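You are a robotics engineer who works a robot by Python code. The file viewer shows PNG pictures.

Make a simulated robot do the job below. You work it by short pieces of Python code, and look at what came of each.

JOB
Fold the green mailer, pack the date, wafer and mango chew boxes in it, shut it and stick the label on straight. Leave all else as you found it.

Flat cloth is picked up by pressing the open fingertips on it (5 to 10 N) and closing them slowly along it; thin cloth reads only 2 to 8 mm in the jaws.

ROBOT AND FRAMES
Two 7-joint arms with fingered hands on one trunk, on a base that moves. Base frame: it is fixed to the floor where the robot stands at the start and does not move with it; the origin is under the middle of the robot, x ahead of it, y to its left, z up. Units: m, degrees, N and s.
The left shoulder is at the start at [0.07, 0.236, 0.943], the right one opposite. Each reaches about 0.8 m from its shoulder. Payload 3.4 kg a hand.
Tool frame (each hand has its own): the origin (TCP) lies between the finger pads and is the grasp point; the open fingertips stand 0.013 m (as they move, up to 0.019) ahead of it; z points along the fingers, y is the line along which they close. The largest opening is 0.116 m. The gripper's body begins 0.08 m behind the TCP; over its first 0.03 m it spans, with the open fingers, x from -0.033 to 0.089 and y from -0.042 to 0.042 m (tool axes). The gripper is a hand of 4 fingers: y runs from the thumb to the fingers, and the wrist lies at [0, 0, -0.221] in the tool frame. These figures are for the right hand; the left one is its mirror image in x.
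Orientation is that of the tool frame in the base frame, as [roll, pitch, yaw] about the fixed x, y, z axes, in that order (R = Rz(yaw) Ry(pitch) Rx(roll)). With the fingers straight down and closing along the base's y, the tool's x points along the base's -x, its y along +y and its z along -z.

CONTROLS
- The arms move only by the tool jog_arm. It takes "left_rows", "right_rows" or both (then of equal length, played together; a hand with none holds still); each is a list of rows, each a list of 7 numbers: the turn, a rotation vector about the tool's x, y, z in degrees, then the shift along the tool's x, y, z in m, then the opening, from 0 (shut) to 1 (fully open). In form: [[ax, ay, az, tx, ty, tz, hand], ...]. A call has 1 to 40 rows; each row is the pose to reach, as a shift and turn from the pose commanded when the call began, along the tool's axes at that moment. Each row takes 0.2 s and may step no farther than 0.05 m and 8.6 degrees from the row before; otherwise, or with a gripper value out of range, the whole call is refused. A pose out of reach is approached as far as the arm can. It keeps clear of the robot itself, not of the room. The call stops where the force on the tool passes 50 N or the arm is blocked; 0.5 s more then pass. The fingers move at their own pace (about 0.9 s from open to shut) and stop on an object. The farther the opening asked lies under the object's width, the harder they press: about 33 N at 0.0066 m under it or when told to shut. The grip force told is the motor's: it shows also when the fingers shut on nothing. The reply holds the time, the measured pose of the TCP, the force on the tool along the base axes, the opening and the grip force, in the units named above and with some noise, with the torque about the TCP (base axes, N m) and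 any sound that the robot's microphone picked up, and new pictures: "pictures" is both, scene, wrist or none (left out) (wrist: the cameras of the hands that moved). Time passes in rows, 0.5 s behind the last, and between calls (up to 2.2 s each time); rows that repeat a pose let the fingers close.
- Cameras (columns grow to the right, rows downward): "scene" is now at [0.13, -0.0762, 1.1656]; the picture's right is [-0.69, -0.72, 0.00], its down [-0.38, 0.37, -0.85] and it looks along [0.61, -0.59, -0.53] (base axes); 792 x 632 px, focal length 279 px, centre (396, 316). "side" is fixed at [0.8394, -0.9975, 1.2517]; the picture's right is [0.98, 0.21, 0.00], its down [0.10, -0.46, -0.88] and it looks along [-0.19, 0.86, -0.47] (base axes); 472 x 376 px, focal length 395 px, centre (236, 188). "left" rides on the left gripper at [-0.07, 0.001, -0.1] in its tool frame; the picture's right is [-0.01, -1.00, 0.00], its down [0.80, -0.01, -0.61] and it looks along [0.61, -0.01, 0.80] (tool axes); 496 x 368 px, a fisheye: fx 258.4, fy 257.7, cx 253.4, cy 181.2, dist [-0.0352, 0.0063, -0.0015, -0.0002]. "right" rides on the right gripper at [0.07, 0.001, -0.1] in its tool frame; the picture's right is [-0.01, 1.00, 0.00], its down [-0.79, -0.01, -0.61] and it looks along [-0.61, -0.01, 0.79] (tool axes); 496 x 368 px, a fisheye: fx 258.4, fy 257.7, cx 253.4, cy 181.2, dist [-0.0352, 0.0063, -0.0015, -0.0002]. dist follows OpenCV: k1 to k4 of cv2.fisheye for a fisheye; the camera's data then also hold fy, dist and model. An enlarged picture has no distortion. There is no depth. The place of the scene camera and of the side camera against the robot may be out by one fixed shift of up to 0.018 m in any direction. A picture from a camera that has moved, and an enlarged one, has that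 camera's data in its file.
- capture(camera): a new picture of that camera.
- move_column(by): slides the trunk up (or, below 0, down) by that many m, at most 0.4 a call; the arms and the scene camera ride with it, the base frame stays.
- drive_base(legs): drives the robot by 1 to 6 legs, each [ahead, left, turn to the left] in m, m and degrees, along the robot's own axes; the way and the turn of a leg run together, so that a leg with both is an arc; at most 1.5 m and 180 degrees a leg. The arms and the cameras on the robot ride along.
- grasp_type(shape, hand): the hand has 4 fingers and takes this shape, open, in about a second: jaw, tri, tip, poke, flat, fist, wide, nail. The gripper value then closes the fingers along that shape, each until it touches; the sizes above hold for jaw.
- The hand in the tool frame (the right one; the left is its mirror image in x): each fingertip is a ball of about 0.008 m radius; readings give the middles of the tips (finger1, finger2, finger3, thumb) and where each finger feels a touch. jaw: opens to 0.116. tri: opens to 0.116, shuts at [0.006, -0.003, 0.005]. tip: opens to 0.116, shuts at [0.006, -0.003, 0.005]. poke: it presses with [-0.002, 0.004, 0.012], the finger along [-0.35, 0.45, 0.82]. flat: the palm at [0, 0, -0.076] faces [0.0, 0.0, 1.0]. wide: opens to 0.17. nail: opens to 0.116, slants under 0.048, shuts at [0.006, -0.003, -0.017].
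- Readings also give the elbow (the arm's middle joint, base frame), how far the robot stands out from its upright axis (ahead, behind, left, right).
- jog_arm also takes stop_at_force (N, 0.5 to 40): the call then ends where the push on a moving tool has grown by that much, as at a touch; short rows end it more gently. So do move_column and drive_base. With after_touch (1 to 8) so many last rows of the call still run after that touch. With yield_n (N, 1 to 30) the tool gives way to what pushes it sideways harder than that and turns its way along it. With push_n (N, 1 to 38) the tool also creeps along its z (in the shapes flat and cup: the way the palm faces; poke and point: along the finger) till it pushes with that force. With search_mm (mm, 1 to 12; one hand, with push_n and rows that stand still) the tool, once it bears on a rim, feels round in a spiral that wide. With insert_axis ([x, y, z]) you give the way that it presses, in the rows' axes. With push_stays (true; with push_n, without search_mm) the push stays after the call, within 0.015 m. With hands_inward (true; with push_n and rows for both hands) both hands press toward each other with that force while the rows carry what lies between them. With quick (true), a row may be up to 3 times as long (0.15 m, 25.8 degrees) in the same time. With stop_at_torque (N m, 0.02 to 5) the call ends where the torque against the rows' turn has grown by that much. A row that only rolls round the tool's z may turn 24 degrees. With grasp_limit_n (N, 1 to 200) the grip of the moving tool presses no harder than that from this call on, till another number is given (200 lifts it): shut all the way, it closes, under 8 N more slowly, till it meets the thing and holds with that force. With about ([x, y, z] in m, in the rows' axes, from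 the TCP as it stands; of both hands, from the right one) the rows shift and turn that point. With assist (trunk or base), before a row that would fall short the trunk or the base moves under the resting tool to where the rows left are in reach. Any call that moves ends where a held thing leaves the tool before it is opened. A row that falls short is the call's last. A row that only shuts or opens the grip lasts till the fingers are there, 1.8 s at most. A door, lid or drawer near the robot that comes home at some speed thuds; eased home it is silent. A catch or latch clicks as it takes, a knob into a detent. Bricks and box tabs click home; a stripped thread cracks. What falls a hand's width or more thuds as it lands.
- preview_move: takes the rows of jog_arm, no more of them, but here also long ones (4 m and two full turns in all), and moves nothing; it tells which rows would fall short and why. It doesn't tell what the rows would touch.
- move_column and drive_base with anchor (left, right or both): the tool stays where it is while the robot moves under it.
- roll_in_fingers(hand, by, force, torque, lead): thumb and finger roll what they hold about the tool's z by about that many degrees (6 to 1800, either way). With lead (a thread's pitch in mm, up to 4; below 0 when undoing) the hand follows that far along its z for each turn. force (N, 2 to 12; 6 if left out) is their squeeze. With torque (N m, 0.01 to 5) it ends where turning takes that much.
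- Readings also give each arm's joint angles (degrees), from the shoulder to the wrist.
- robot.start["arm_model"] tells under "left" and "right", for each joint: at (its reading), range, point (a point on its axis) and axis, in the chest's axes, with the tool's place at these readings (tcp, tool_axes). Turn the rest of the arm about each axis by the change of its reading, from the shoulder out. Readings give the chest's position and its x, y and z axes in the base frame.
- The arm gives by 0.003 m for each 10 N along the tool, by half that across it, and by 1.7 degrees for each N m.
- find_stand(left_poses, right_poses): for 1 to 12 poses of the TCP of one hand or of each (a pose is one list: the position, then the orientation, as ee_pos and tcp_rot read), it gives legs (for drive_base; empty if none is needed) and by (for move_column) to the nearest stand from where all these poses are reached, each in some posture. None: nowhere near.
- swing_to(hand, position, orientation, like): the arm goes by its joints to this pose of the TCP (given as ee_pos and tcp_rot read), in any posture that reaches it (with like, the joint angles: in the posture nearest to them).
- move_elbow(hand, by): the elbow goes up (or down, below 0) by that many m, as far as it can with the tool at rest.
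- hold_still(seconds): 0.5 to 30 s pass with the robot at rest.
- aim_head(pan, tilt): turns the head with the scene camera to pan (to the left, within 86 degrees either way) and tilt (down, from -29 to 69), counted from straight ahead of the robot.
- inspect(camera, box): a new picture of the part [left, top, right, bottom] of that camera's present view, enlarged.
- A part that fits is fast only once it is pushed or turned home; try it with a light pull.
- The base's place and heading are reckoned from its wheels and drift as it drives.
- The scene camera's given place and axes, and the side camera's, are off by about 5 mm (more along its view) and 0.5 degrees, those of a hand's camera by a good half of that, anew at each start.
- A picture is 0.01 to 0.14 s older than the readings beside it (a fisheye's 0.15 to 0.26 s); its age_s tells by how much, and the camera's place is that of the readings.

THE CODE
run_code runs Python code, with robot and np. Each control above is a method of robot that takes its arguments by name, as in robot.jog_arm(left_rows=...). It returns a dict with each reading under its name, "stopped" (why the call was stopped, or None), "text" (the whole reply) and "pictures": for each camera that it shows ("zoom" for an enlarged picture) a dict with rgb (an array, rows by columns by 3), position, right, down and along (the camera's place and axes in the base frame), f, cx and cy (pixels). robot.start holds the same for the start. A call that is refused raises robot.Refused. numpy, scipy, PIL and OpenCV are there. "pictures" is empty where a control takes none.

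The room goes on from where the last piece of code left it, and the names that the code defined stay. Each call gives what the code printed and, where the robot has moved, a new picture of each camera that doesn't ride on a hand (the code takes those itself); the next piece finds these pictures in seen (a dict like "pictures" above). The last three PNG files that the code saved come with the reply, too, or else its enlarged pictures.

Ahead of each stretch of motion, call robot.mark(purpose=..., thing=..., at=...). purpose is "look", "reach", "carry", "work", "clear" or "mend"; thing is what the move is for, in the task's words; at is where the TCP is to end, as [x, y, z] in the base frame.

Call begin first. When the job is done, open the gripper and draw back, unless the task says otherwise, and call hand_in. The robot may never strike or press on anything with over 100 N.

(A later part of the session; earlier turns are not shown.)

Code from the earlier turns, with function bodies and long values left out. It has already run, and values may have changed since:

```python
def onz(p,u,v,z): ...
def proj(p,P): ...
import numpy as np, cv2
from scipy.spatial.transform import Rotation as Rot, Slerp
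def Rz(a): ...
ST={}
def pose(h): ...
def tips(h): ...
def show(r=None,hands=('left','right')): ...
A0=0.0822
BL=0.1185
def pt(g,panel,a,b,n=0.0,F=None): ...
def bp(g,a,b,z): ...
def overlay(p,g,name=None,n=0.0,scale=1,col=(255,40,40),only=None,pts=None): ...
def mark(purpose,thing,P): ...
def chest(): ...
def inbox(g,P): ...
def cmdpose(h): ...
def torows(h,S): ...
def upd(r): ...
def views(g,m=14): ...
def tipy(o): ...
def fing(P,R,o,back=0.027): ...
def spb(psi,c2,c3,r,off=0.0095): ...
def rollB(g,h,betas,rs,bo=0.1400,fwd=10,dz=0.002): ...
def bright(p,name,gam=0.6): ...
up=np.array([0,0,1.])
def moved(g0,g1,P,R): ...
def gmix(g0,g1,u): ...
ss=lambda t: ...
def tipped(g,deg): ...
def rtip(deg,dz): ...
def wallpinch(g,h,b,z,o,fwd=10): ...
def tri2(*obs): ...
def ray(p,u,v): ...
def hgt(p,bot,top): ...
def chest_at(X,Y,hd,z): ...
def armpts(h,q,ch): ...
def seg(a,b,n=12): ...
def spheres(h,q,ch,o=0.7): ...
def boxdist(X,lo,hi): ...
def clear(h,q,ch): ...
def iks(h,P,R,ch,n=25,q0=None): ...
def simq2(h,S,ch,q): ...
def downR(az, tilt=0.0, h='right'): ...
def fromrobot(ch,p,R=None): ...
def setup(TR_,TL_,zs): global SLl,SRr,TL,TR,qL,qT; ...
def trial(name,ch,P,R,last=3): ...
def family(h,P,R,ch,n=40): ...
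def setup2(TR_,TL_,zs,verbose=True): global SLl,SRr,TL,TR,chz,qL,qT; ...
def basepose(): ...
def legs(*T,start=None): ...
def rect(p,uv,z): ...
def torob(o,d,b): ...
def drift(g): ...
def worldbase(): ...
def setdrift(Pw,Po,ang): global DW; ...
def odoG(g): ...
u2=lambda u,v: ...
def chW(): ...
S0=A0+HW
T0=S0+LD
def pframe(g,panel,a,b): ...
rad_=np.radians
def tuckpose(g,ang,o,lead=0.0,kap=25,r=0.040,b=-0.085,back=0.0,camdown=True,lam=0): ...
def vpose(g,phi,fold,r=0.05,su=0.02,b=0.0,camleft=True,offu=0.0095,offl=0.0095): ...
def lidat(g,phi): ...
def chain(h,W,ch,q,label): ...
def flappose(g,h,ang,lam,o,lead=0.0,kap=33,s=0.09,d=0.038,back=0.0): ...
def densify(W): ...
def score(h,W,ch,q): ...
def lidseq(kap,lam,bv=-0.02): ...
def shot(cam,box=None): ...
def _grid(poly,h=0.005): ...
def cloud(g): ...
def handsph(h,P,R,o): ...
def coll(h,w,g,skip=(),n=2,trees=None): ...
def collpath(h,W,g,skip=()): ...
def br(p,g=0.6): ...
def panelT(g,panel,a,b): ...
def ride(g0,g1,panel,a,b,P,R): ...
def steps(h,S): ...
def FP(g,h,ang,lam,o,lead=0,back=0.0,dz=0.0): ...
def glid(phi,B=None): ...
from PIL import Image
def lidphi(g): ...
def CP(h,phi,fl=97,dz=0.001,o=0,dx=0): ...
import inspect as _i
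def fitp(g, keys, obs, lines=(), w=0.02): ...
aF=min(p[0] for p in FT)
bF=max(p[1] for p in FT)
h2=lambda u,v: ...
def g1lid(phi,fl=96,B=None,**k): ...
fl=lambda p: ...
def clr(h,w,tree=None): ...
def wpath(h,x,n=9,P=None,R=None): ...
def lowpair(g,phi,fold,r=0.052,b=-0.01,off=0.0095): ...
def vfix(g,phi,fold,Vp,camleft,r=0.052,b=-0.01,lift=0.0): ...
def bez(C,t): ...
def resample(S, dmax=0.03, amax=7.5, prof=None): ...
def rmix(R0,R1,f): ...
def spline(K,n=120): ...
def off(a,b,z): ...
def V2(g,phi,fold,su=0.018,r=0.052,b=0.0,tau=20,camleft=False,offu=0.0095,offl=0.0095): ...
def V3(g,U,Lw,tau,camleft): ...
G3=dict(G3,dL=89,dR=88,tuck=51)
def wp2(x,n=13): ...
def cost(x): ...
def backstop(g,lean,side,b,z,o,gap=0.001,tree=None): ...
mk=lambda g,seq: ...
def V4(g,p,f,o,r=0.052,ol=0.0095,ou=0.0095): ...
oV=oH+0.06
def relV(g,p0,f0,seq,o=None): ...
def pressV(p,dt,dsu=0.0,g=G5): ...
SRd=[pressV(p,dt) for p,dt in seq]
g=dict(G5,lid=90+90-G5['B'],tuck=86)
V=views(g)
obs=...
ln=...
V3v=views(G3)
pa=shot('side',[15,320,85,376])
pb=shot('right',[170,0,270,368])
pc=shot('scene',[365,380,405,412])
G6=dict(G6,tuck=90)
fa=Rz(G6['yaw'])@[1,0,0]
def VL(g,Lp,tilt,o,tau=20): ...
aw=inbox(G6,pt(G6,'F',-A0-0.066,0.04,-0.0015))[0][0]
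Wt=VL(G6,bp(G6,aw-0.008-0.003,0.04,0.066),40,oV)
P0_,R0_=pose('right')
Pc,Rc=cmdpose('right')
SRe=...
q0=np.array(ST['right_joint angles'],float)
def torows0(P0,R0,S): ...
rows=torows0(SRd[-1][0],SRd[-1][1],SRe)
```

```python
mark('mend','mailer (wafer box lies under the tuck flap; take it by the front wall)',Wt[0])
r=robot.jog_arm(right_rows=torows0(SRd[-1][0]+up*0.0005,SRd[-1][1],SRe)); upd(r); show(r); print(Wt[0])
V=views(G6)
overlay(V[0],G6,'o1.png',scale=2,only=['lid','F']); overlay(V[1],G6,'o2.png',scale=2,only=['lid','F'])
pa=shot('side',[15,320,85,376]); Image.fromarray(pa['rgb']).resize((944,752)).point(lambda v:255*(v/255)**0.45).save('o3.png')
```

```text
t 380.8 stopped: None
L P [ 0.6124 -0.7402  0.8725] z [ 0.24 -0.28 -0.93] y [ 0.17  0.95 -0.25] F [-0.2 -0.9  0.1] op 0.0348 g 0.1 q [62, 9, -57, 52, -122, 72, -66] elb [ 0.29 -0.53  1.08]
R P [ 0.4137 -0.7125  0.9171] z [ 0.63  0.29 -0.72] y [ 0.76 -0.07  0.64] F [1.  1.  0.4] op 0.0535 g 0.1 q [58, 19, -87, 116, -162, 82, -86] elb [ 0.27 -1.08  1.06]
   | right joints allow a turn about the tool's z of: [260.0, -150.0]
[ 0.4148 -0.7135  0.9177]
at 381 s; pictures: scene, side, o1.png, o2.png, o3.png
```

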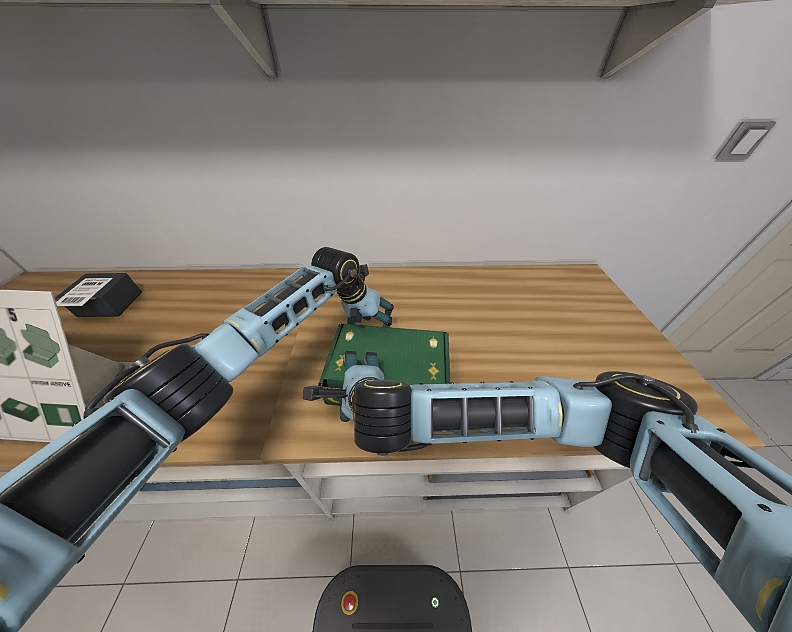

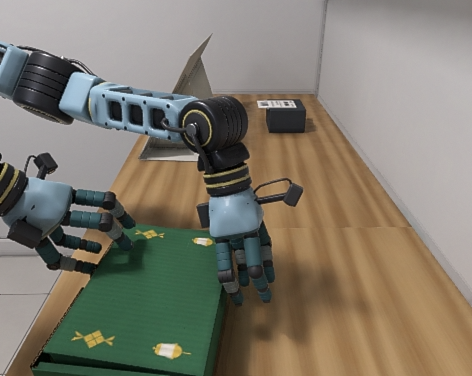

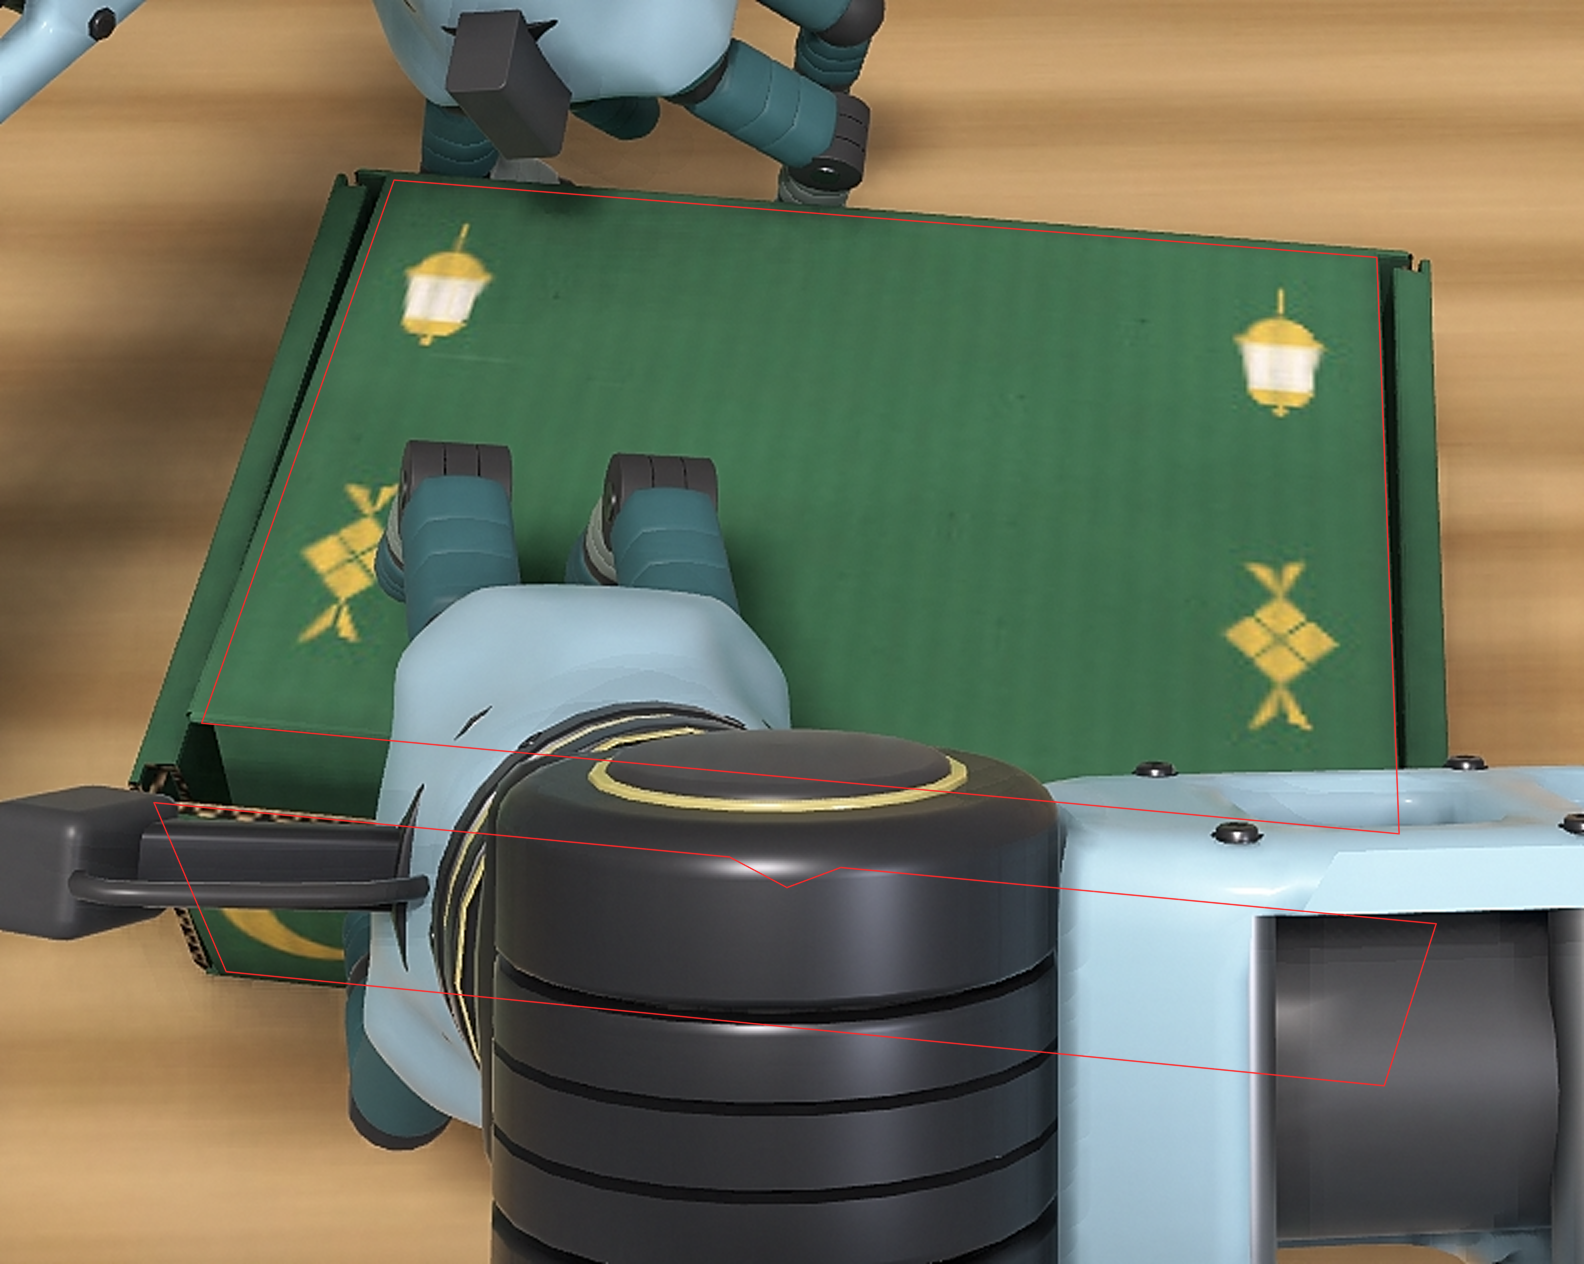

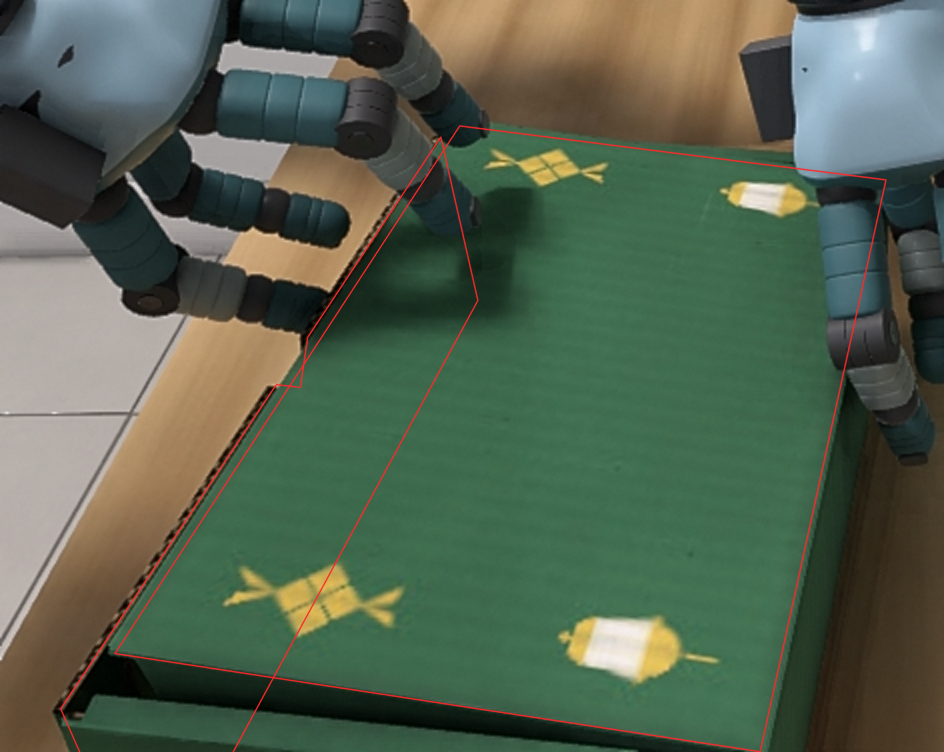

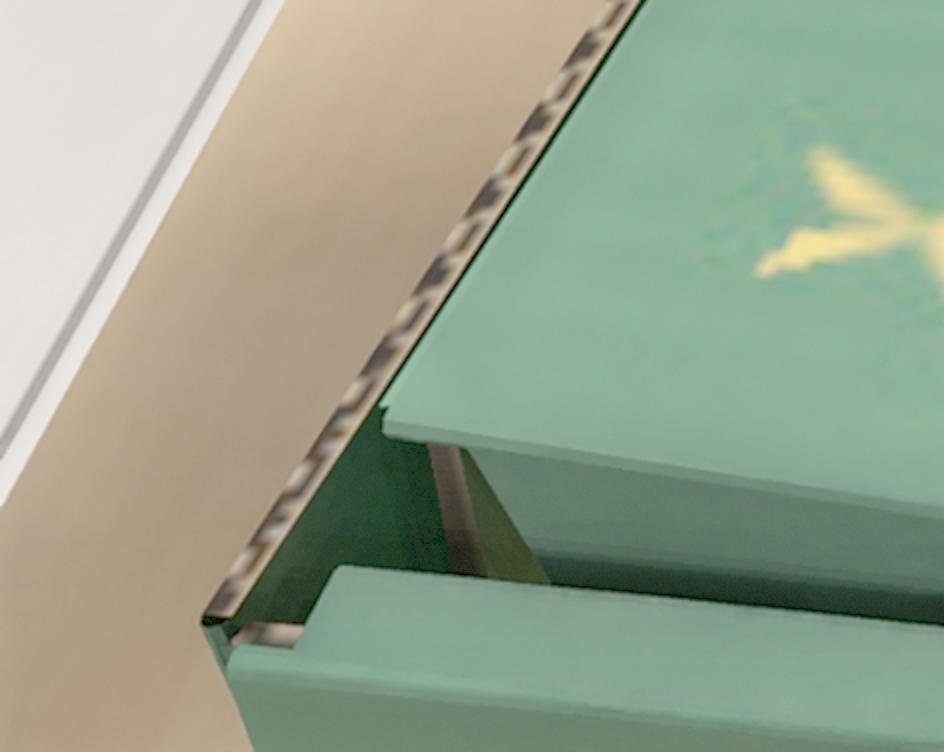

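```python
at=inbox(G6,pt(G6,'tuck',T0+0.007,0,-0.0015))[0]; print('tuck outer',at)
aT=at[0]-0.008
pts=[(aw-0.012,0.02,0.076),(aw-0.008,0.0,0.083),(aT-0.001,0.001,0.0825),(aT+0.006,0.001,0.0825),(aT+0.007,0.001,0.085),(aT+0.007,0.001,0.088),(aT-0.004,0.002,0.089),(aw-0.012,0.012,0.083),(aw-0.013,0.03,0.069),(aw-0.008,0.036,0.065),(aw-0.001,0.036,0.065),(aw+0.004,0.036,0.065)]
SRf=[VL(G6,bp(G6,*p),40,oV) for p in pts]; q0=np.array(ST['right_joint angles'],float)
for p,w,(q,e,a) in zip(pts,SRf,simq2('right',SRf,chest(),q0)): print(np.round(p,3),np.round(q).astype(int).tolist(),round(e,3),coll('right',w,G6,(),3))
mark('mend','mailer lid (ease it off the wafer box)',SRf[5][0])
r=robot.jog_arm(right_rows=torows('right',SRf[:6])); upd(r); show(r); print(inbox(G6,np.array(tips('right'))).round(4))
pa=shot('side',[15,320,85,376]); Image.fromarray(pa['rgb']).resize((944,752)).point(lambda v:255*(v/255)**0.45).save('o3.png')
pb=shot('right',[110,0,400,330]); Image.fromarray(pb['rgb']).resize((992,992)).save('o2.png')
```

```text
tuck outer [-0.0768  0.      0.0828]
[-0.1    0.02   0.076] [59, 23, -86, 121, -160, 82, -86] 0.0 [(0.003, 'F', 'tip'), (0.014, 'tuck', 'tip'), (0.019, 'lid', 'tip')]
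[-0.096  0.     0.083] [59, 28, -85, 124, -159, 81, -87] 0.0 [(0.005, 'F', 'tip'), (0.011, 'tuck', 'tip'), (0.012, 'lid', 'tip')]
[-0.086  0.001  0.082] [60, 28, -84, 122, -158, 80, -88] 0.0 [(0.0, 'F', 'tip'), (0.001, 'tuck', 'tip'), (0.004, 'lid', 'tip')]
[-0.079  0.001  0.082] [60, 28, -84, 121, -158, 79, -89] 0.0 [(-0.005, 'tuck', 'tip'), (-0.001, 'lid', 'tip'), (0.003, 'F', 'tip')]
[-0.078  0.001  0.085] [60, 28, -84, 121, -157, 79, -89] 0.0 [(-0.007, 'tuck', 'tip'), (-0.004, 'lid', 'tip'), (0.005, 'F', 'tip')]
[-0.078  0.001  0.088] [61, 28, -83, 122, -157, 79, -89] 0.0 [(-0.006, 'lid', 'tip'), (-0.006, 'tuck', 'tip'), (0.007, 'F', 'tip')]
[-0.089  0.002  0.089] [60, 28, -84, 123, -158, 81, -88] 0.0 [(0.004, 'F', 'tip'), (0.004, 'lid', 'tip'), (0.004, 'tuck', 'tip')]
[-0.1    0.012  0.083] [60, 25, -85, 123, -159, 82, -87] 0.0 [(0.004, 'F', 'tip'), (0.015, 'tuck', 'tip'), (0.016, 'lid', 'tip')]
[-0.101  0.03   0.069] [59, 21, -87, 119, -161, 82, -86] 0.0 [(0.005, 'F', 'tip'), (0.015, 'tuck', 'tip'), (0.017, 'lid', 'tip')]
[-0.096  0.036  0.065] [59, 20, -87, 116, -162, 81, -86] 0.0 [(0.0, 'F', 'tip'), (0.009, 'tuck', 'tip'), (0.013, 'lid', 'tip')]
[-0.089  0.036  0.065] [59, 20, -86, 115, -161, 80, -87] 0.0 [(-0.006, 'F', 'tip'), (0.002, 'tuck', 'tip'), (0.014, 'lid', 'tip')]
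[-0.084  0.036  0.065] [59, 20, -86, 115, -161, 79, -87] 0.0 [(-0.006, 'F', 'tip'), (-0.003, 'tuck', 'tip'), (0.013, 'lid', 'tip')]
t 382.5 stopped: None
L P [ 0.6126 -0.7403  0.8727] z [ 0.24 -0.28 -0.93] y [ 0.17  0.95 -0.25] F [3.  0.7 0.1] op 0.0346 g 0.2 q [62, 9, -57, 51, -122, 72, -66] elb [ 0.29 -0.53  1.08]
R P [ 0.4318 -0.7549  0.9377] z [ 0.63  0.28 -0.72] y [ 0.76 -0.08  0.64] F [-4.  -1.1 -1.6] op 0.0554 g 0.2 q [61, 28, -84, 122, -157, 80, -88] elb [ 0.27 -1.12  1.08]
   | left_touch: [-, [0.0271, 0.0427, -0.0486], [0.0261, -0.0409, -0.0248], -]
   | right_touch: [-, -, [-0.02, -0.0352, 0.0082], -]
   | right joints allow a turn about the tool's z of: [270.0, -160.0]
[[-0.0319  0.0351  0.1423]
 [-0.0233 -0.0003  0.1336]
 [-0.081  -0.0002  0.0843]
 [-0.0864  0.035   0.0966]]
at 383 s; pictures: scene, side, o3.png, o2.png
```

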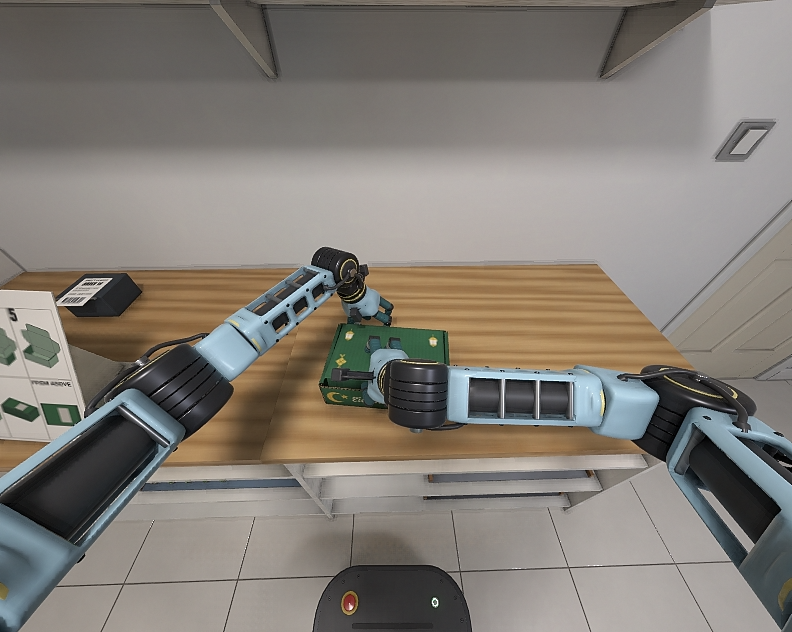

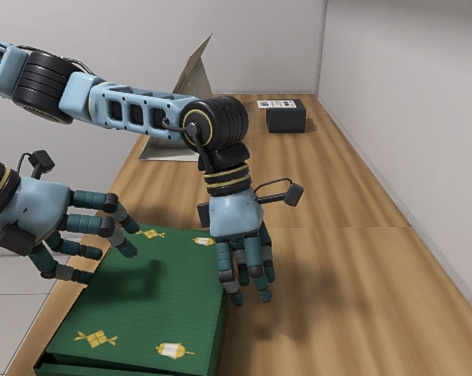

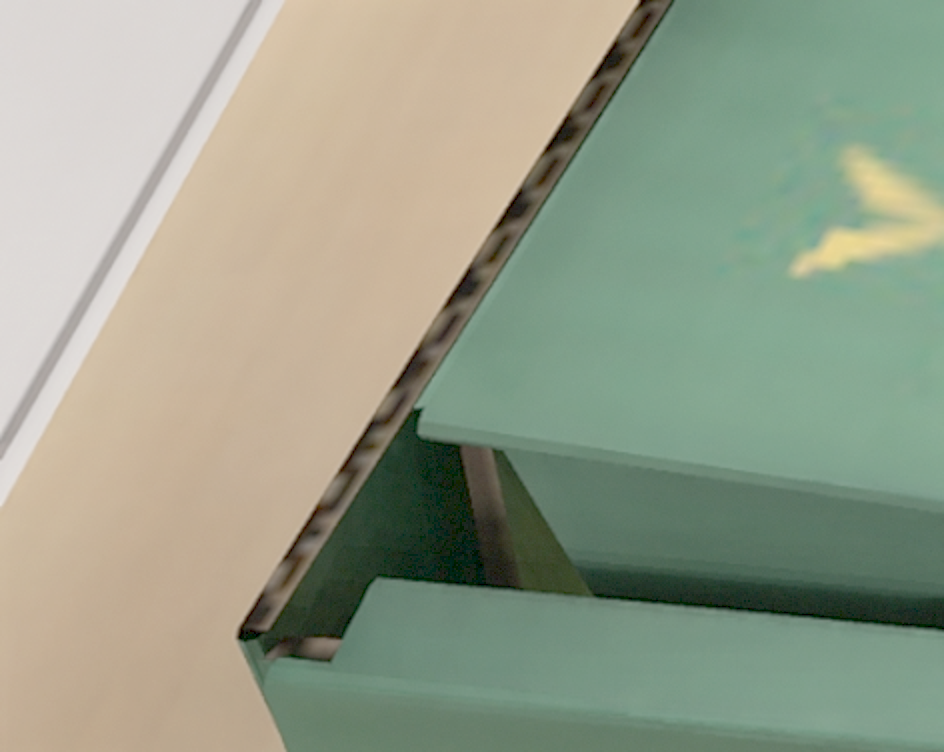

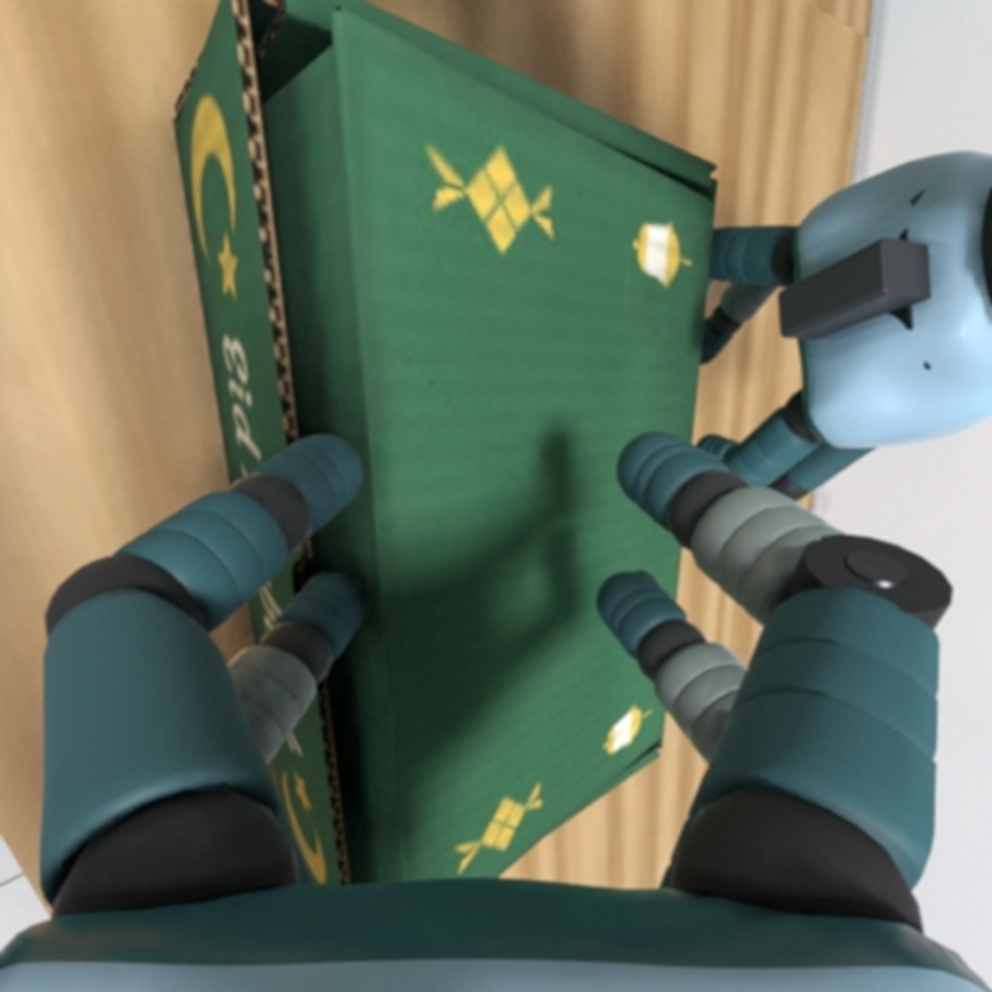

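```python
G7=dict(G6,x=G6['x']+0.002,yaw=G6['yaw']+0.7,lid=G6['lid']-1)
pts2=[(aT-0.006,0.002,0.088),(aw-0.012,0.014,0.082),(aw-0.013,0.03,0.070),(aw-0.007,0.038,0.066),(aw+0.001,0.038,0.066),(aw+0.006,0.038,0.066)]
SRg=[VL(G7,bp(G7,*p),40,oV) for p in pts2]
mark('mend','mailer (grip it between both hands)',SRg[-1][0])
r=robot.jog_arm(right_rows=torows('right',SRg)); upd(r); show(r); print(SRg[-1][0],inbox(G7,np.array(tips('right'))).round(4),inbox(G7,np.array(tips('left'))).round(4))
V=views(G7); overlay(V[0],G7,'o1.png',scale=2,only=['lid','F']); overlay(V[1],G7,'o2.png',scale=2,only=['lid','F'])
```

```text
t 384.6 stopped: None
L P [ 0.6115 -0.741   0.8742] z [ 0.24 -0.29 -0.93] y [ 0.17  0.95 -0.25] F [ 7.2  0.5 -0.1] op 0.0342 g 0.2 q [62, 8, -57, 50, -122, 71, -67] elb [ 0.29 -0.53  1.08]
R P [ 0.4259 -0.7185  0.9293] z [ 0.62  0.28 -0.73] y [ 0.77 -0.05  0.63] F [-10.3  -5.4  32.4] op 0.0521 g 0.0 q [61, 20, -86, 115, -157, 80, -88] elb [ 0.28 -1.08  1.07]
   | left_touch: [-, [0.0274, 0.0441, -0.0471], [0.0258, -0.0399, -0.0247], -]
   | right_touch: [-, -, [-0.0225, -0.0315, 0.0058], -]
   | right joints allow a turn about the tool's z of: [260.0, -150.0]
[ 0.4326 -0.7178  0.9177] [[-0.0426  0.0722  0.1333]
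 [-0.0339  0.0366  0.1249]
 [-0.0841  0.0357  0.0855]
 [-0.0976  0.0712  0.0882]] [[0.1415 0.0697 0.0469]
 [0.1053 0.0693 0.0382]
 [0.1005 0.0199 0.0503]
 [0.1376 0.0198 0.0602]]
at 385 s; pictures: scene, side, o1.png, o2.png
```

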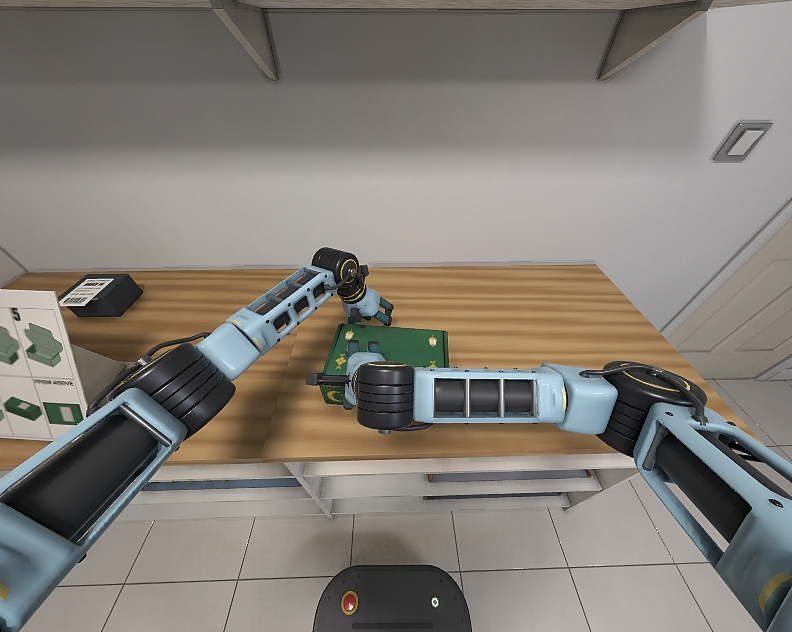

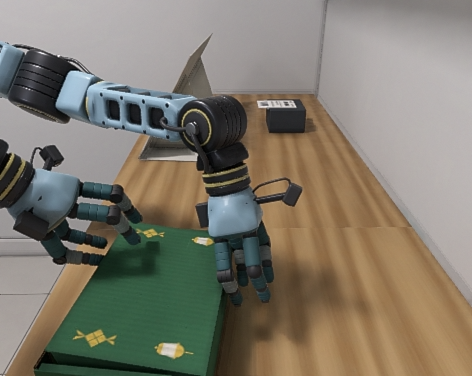

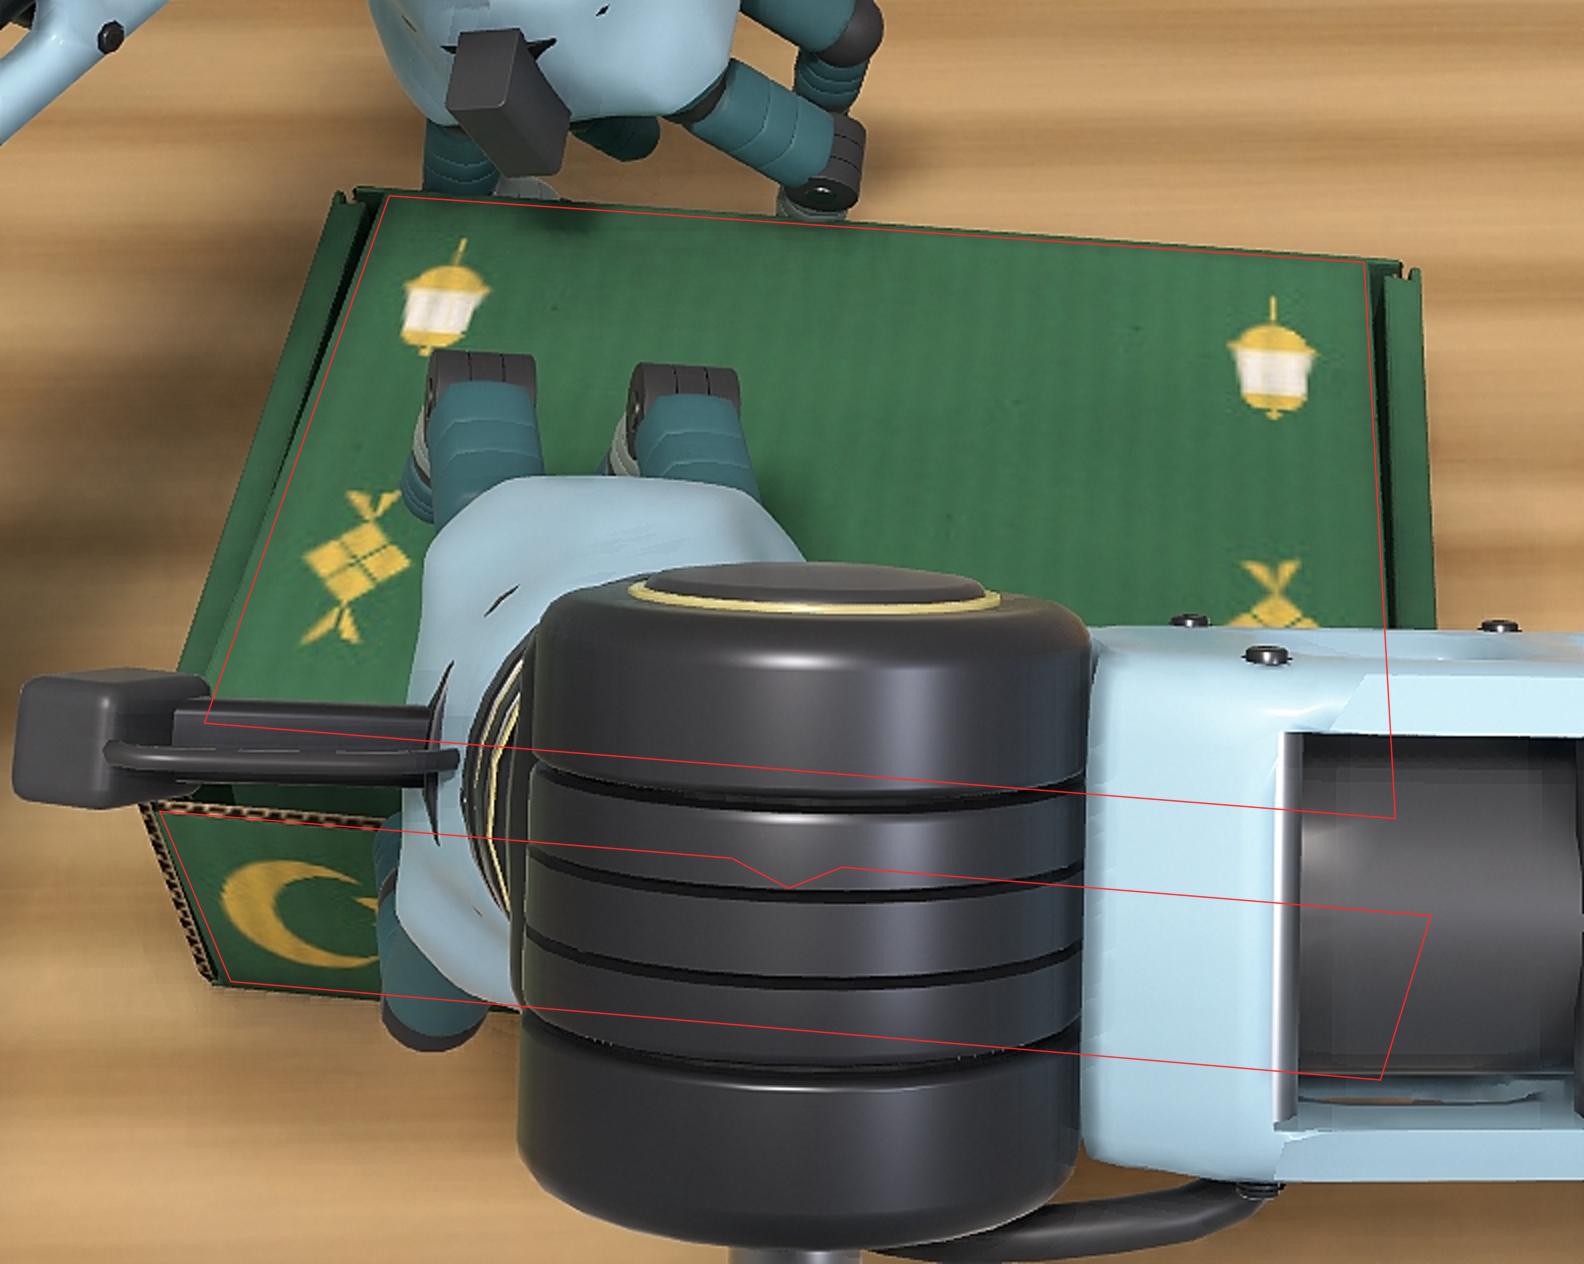

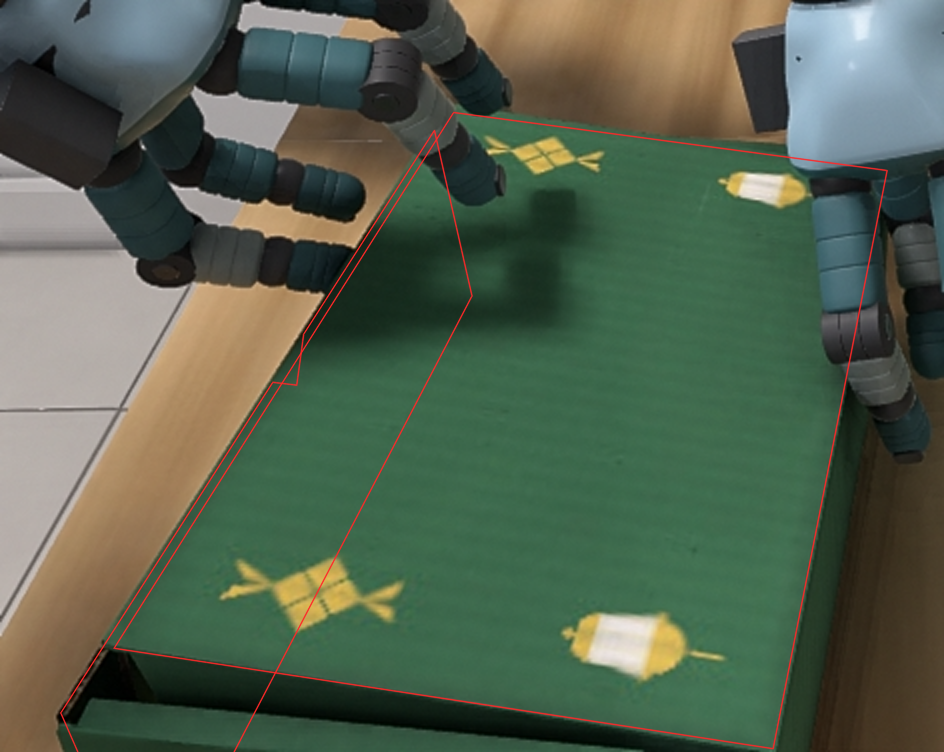

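```python
pts3=[(-0.086,0.038,0.089),(-0.103,0.038,0.089),(-0.110,0.038,0.078),(-0.107,0.038,0.067),(-0.101,0.038,0.064)]
SRh=[VL(G7,bp(G7,*p),40,oV) for p in pts3]
mark('mend','mailer (grip it between both hands)',SRh[-1][0])
r=robot.jog_arm(right_rows=torows0(SRg[-1][0]+np.array([0.001,-0.001,0.001]),SRg[-1][1],SRh)); upd(r); show(r); print(SRh[-1][0],inbox(G7,np.array(tips('right'))).round(4))
V=views(G7); overlay(V[1],G7,'o2.png',scale=2,only=['lid','F'])
pa=shot('side',[15,320,85,376]); Image.fromarray(pa['rgb']).resize((944,752)).point(lambda v:255*(v/255)**0.45).save('o3.png')
pb=shot('right',[110,0,400,330]); Image.fromarray(pb['rgb']).resize((992,992)).save('o1.png')
```

```text
t 386.1 stopped: None
L P [ 0.6138 -0.7397  0.8713] z [ 0.24 -0.28 -0.93] y [ 0.17  0.95 -0.25] F [-0.2 -0.6  0.1] op 0.0351 g 0.1 q [62, 8, -57, 51, -122, 71, -66] elb [ 0.29 -0.53  1.09]
R P [ 0.4128 -0.7151  0.9233] z [ 0.62  0.29 -0.73] y [ 0.77 -0.06  0.64] F [-0.  -0.5 19.4] op 0.04 g 0.1 q [63, 20, -90, 117, -159, 80, -83] elb [ 0.28 -1.08  1.08]
   | right_touch: [-, -, [-0.0197, -0.0265, 0.0014], [0.0138, -0.0292, 0.0131]]
   | right joints allow a turn about the tool's z of: [260.0, -150.0]
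[ 0.4135 -0.7162  0.9158] [[-0.0626  0.0752  0.1229]
 [-0.0536  0.0389  0.112 ]
 [-0.0923  0.0376  0.0853]
 [-0.1049  0.075   0.0876]]
at 387 s; pictures: scene, side, o2.png, o3.png, o1.png
```

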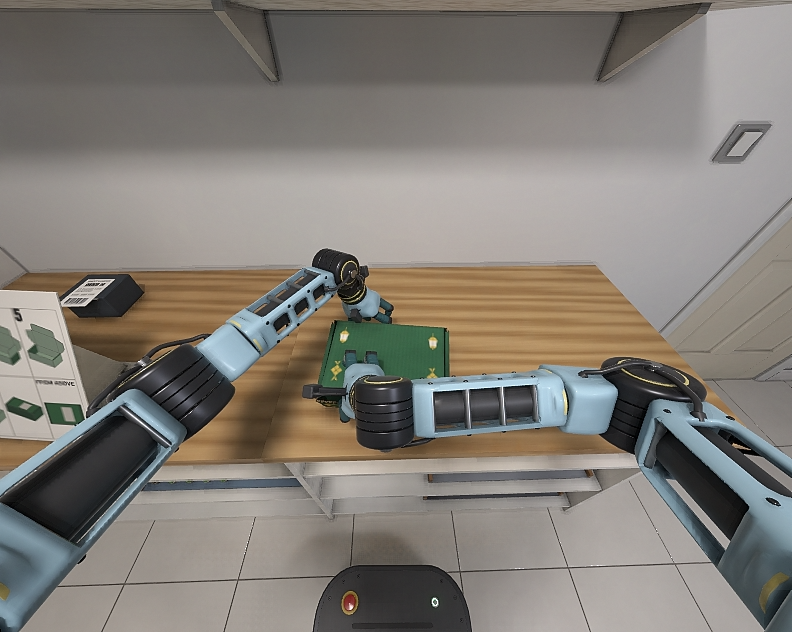

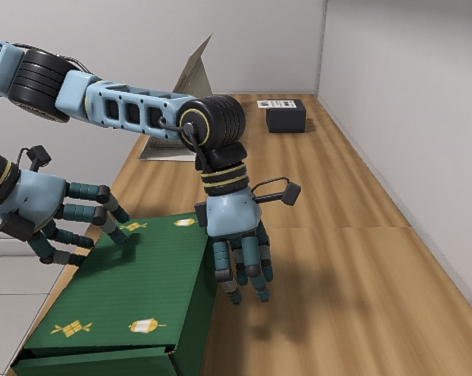

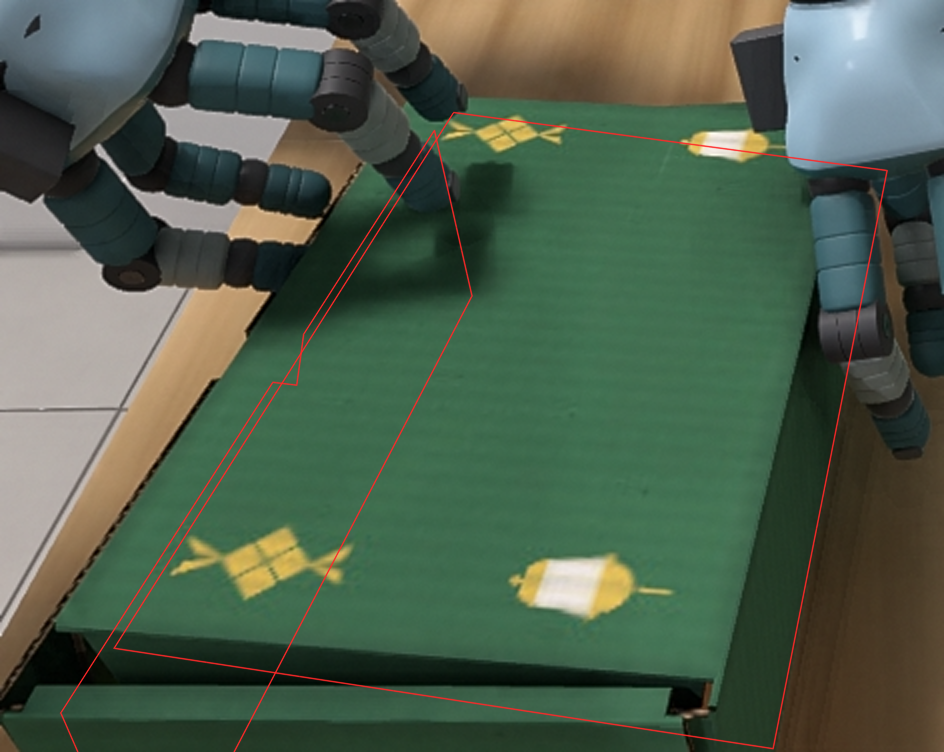

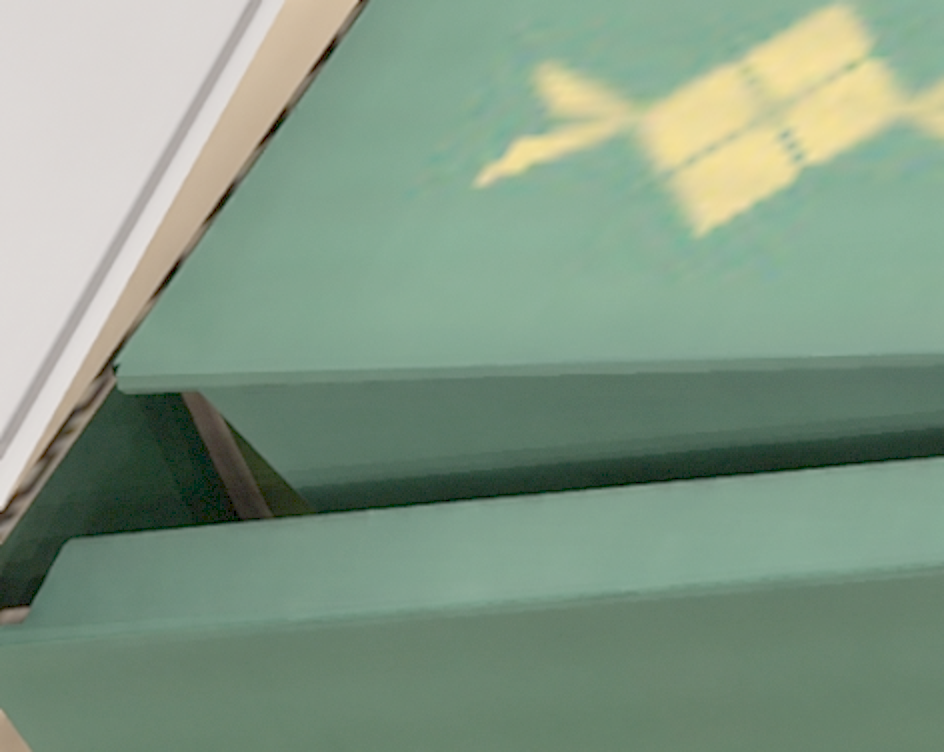

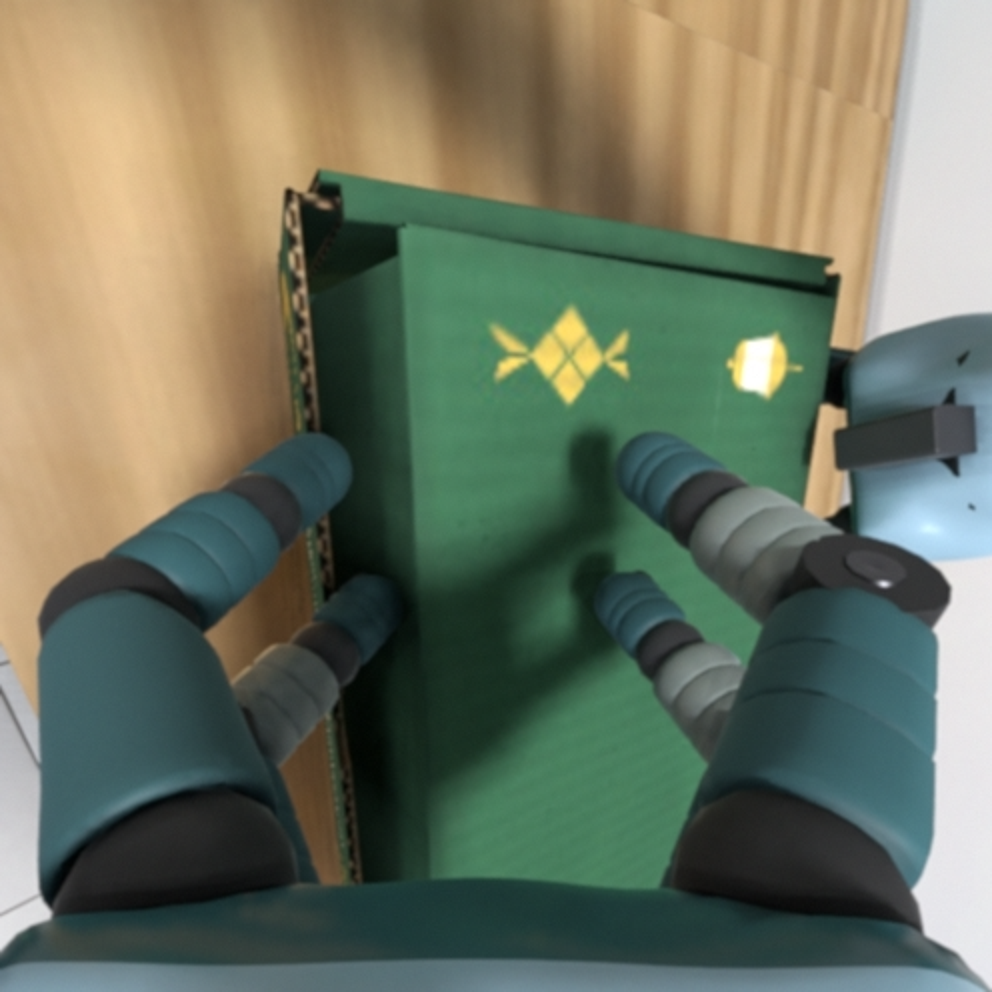

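```python
pts4=[(-0.097,0.038,0.068),(-0.093,0.038,0.073),(-0.089,0.038,0.079),(-0.087,0.038,0.085),(-0.087,0.038,0.091),(-0.089,0.038,0.097)]
SRi=[VL(G7,bp(G7,*p),40,oV) for p in pts4]
mark('mend','mailer (let it down flat)',SRi[-1][0])
r=robot.jog_arm(right_rows=torows0(SRh[-1][0],SRh[-1][1],SRi)); upd(r); show(r); print(SRi[-1][0],inbox(G7,np.array(tips('right'))).round(4))
V=views(G7); overlay(V[0],G7,'o1.png',scale=2,only=['lid','F']); overlay(V[1],G7,'o2.png',scale=2,only=['lid','F'])
pb=shot('right',[110,0,400,330]); Image.fromarray(pb['rgb']).resize((992,992)).save('o3.png')
```

```text
t 388.9 stopped: None
L P [ 0.6135 -0.7393  0.8718] z [ 0.24 -0.28 -0.93] y [ 0.17  0.95 -0.25] F [ 0.1 -0.  -0.2] op 0.0351 g 0.0 q [62, 9, -57, 52, -122, 71, -66] elb [ 0.29 -0.53  1.08]
R P [ 0.4239 -0.7163  0.9478] z [ 0.63  0.29 -0.72] y [ 0.77 -0.07  0.64] F [-1.   0.2 -0.6] op 0.0568 g 0.0 q [66, 20, -87, 118, -155, 81, -85] elb [ 0.29 -1.08  1.09]
   | right_touch: [-, -, [-0.0201, -0.0388, 0.0107], -]
   | right joints allow a turn about the tool's z of: [270.0, -150.0]
[ 0.4253 -0.7172  0.9485] [[-0.0456  0.0745  0.1521]
 [-0.0379  0.0389  0.1415]
 [-0.098   0.0397  0.0908]
 [-0.0995  0.0749  0.1067]]
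at 389 s; pictures: scene, side, o1.png, o2.png, o3.png
```

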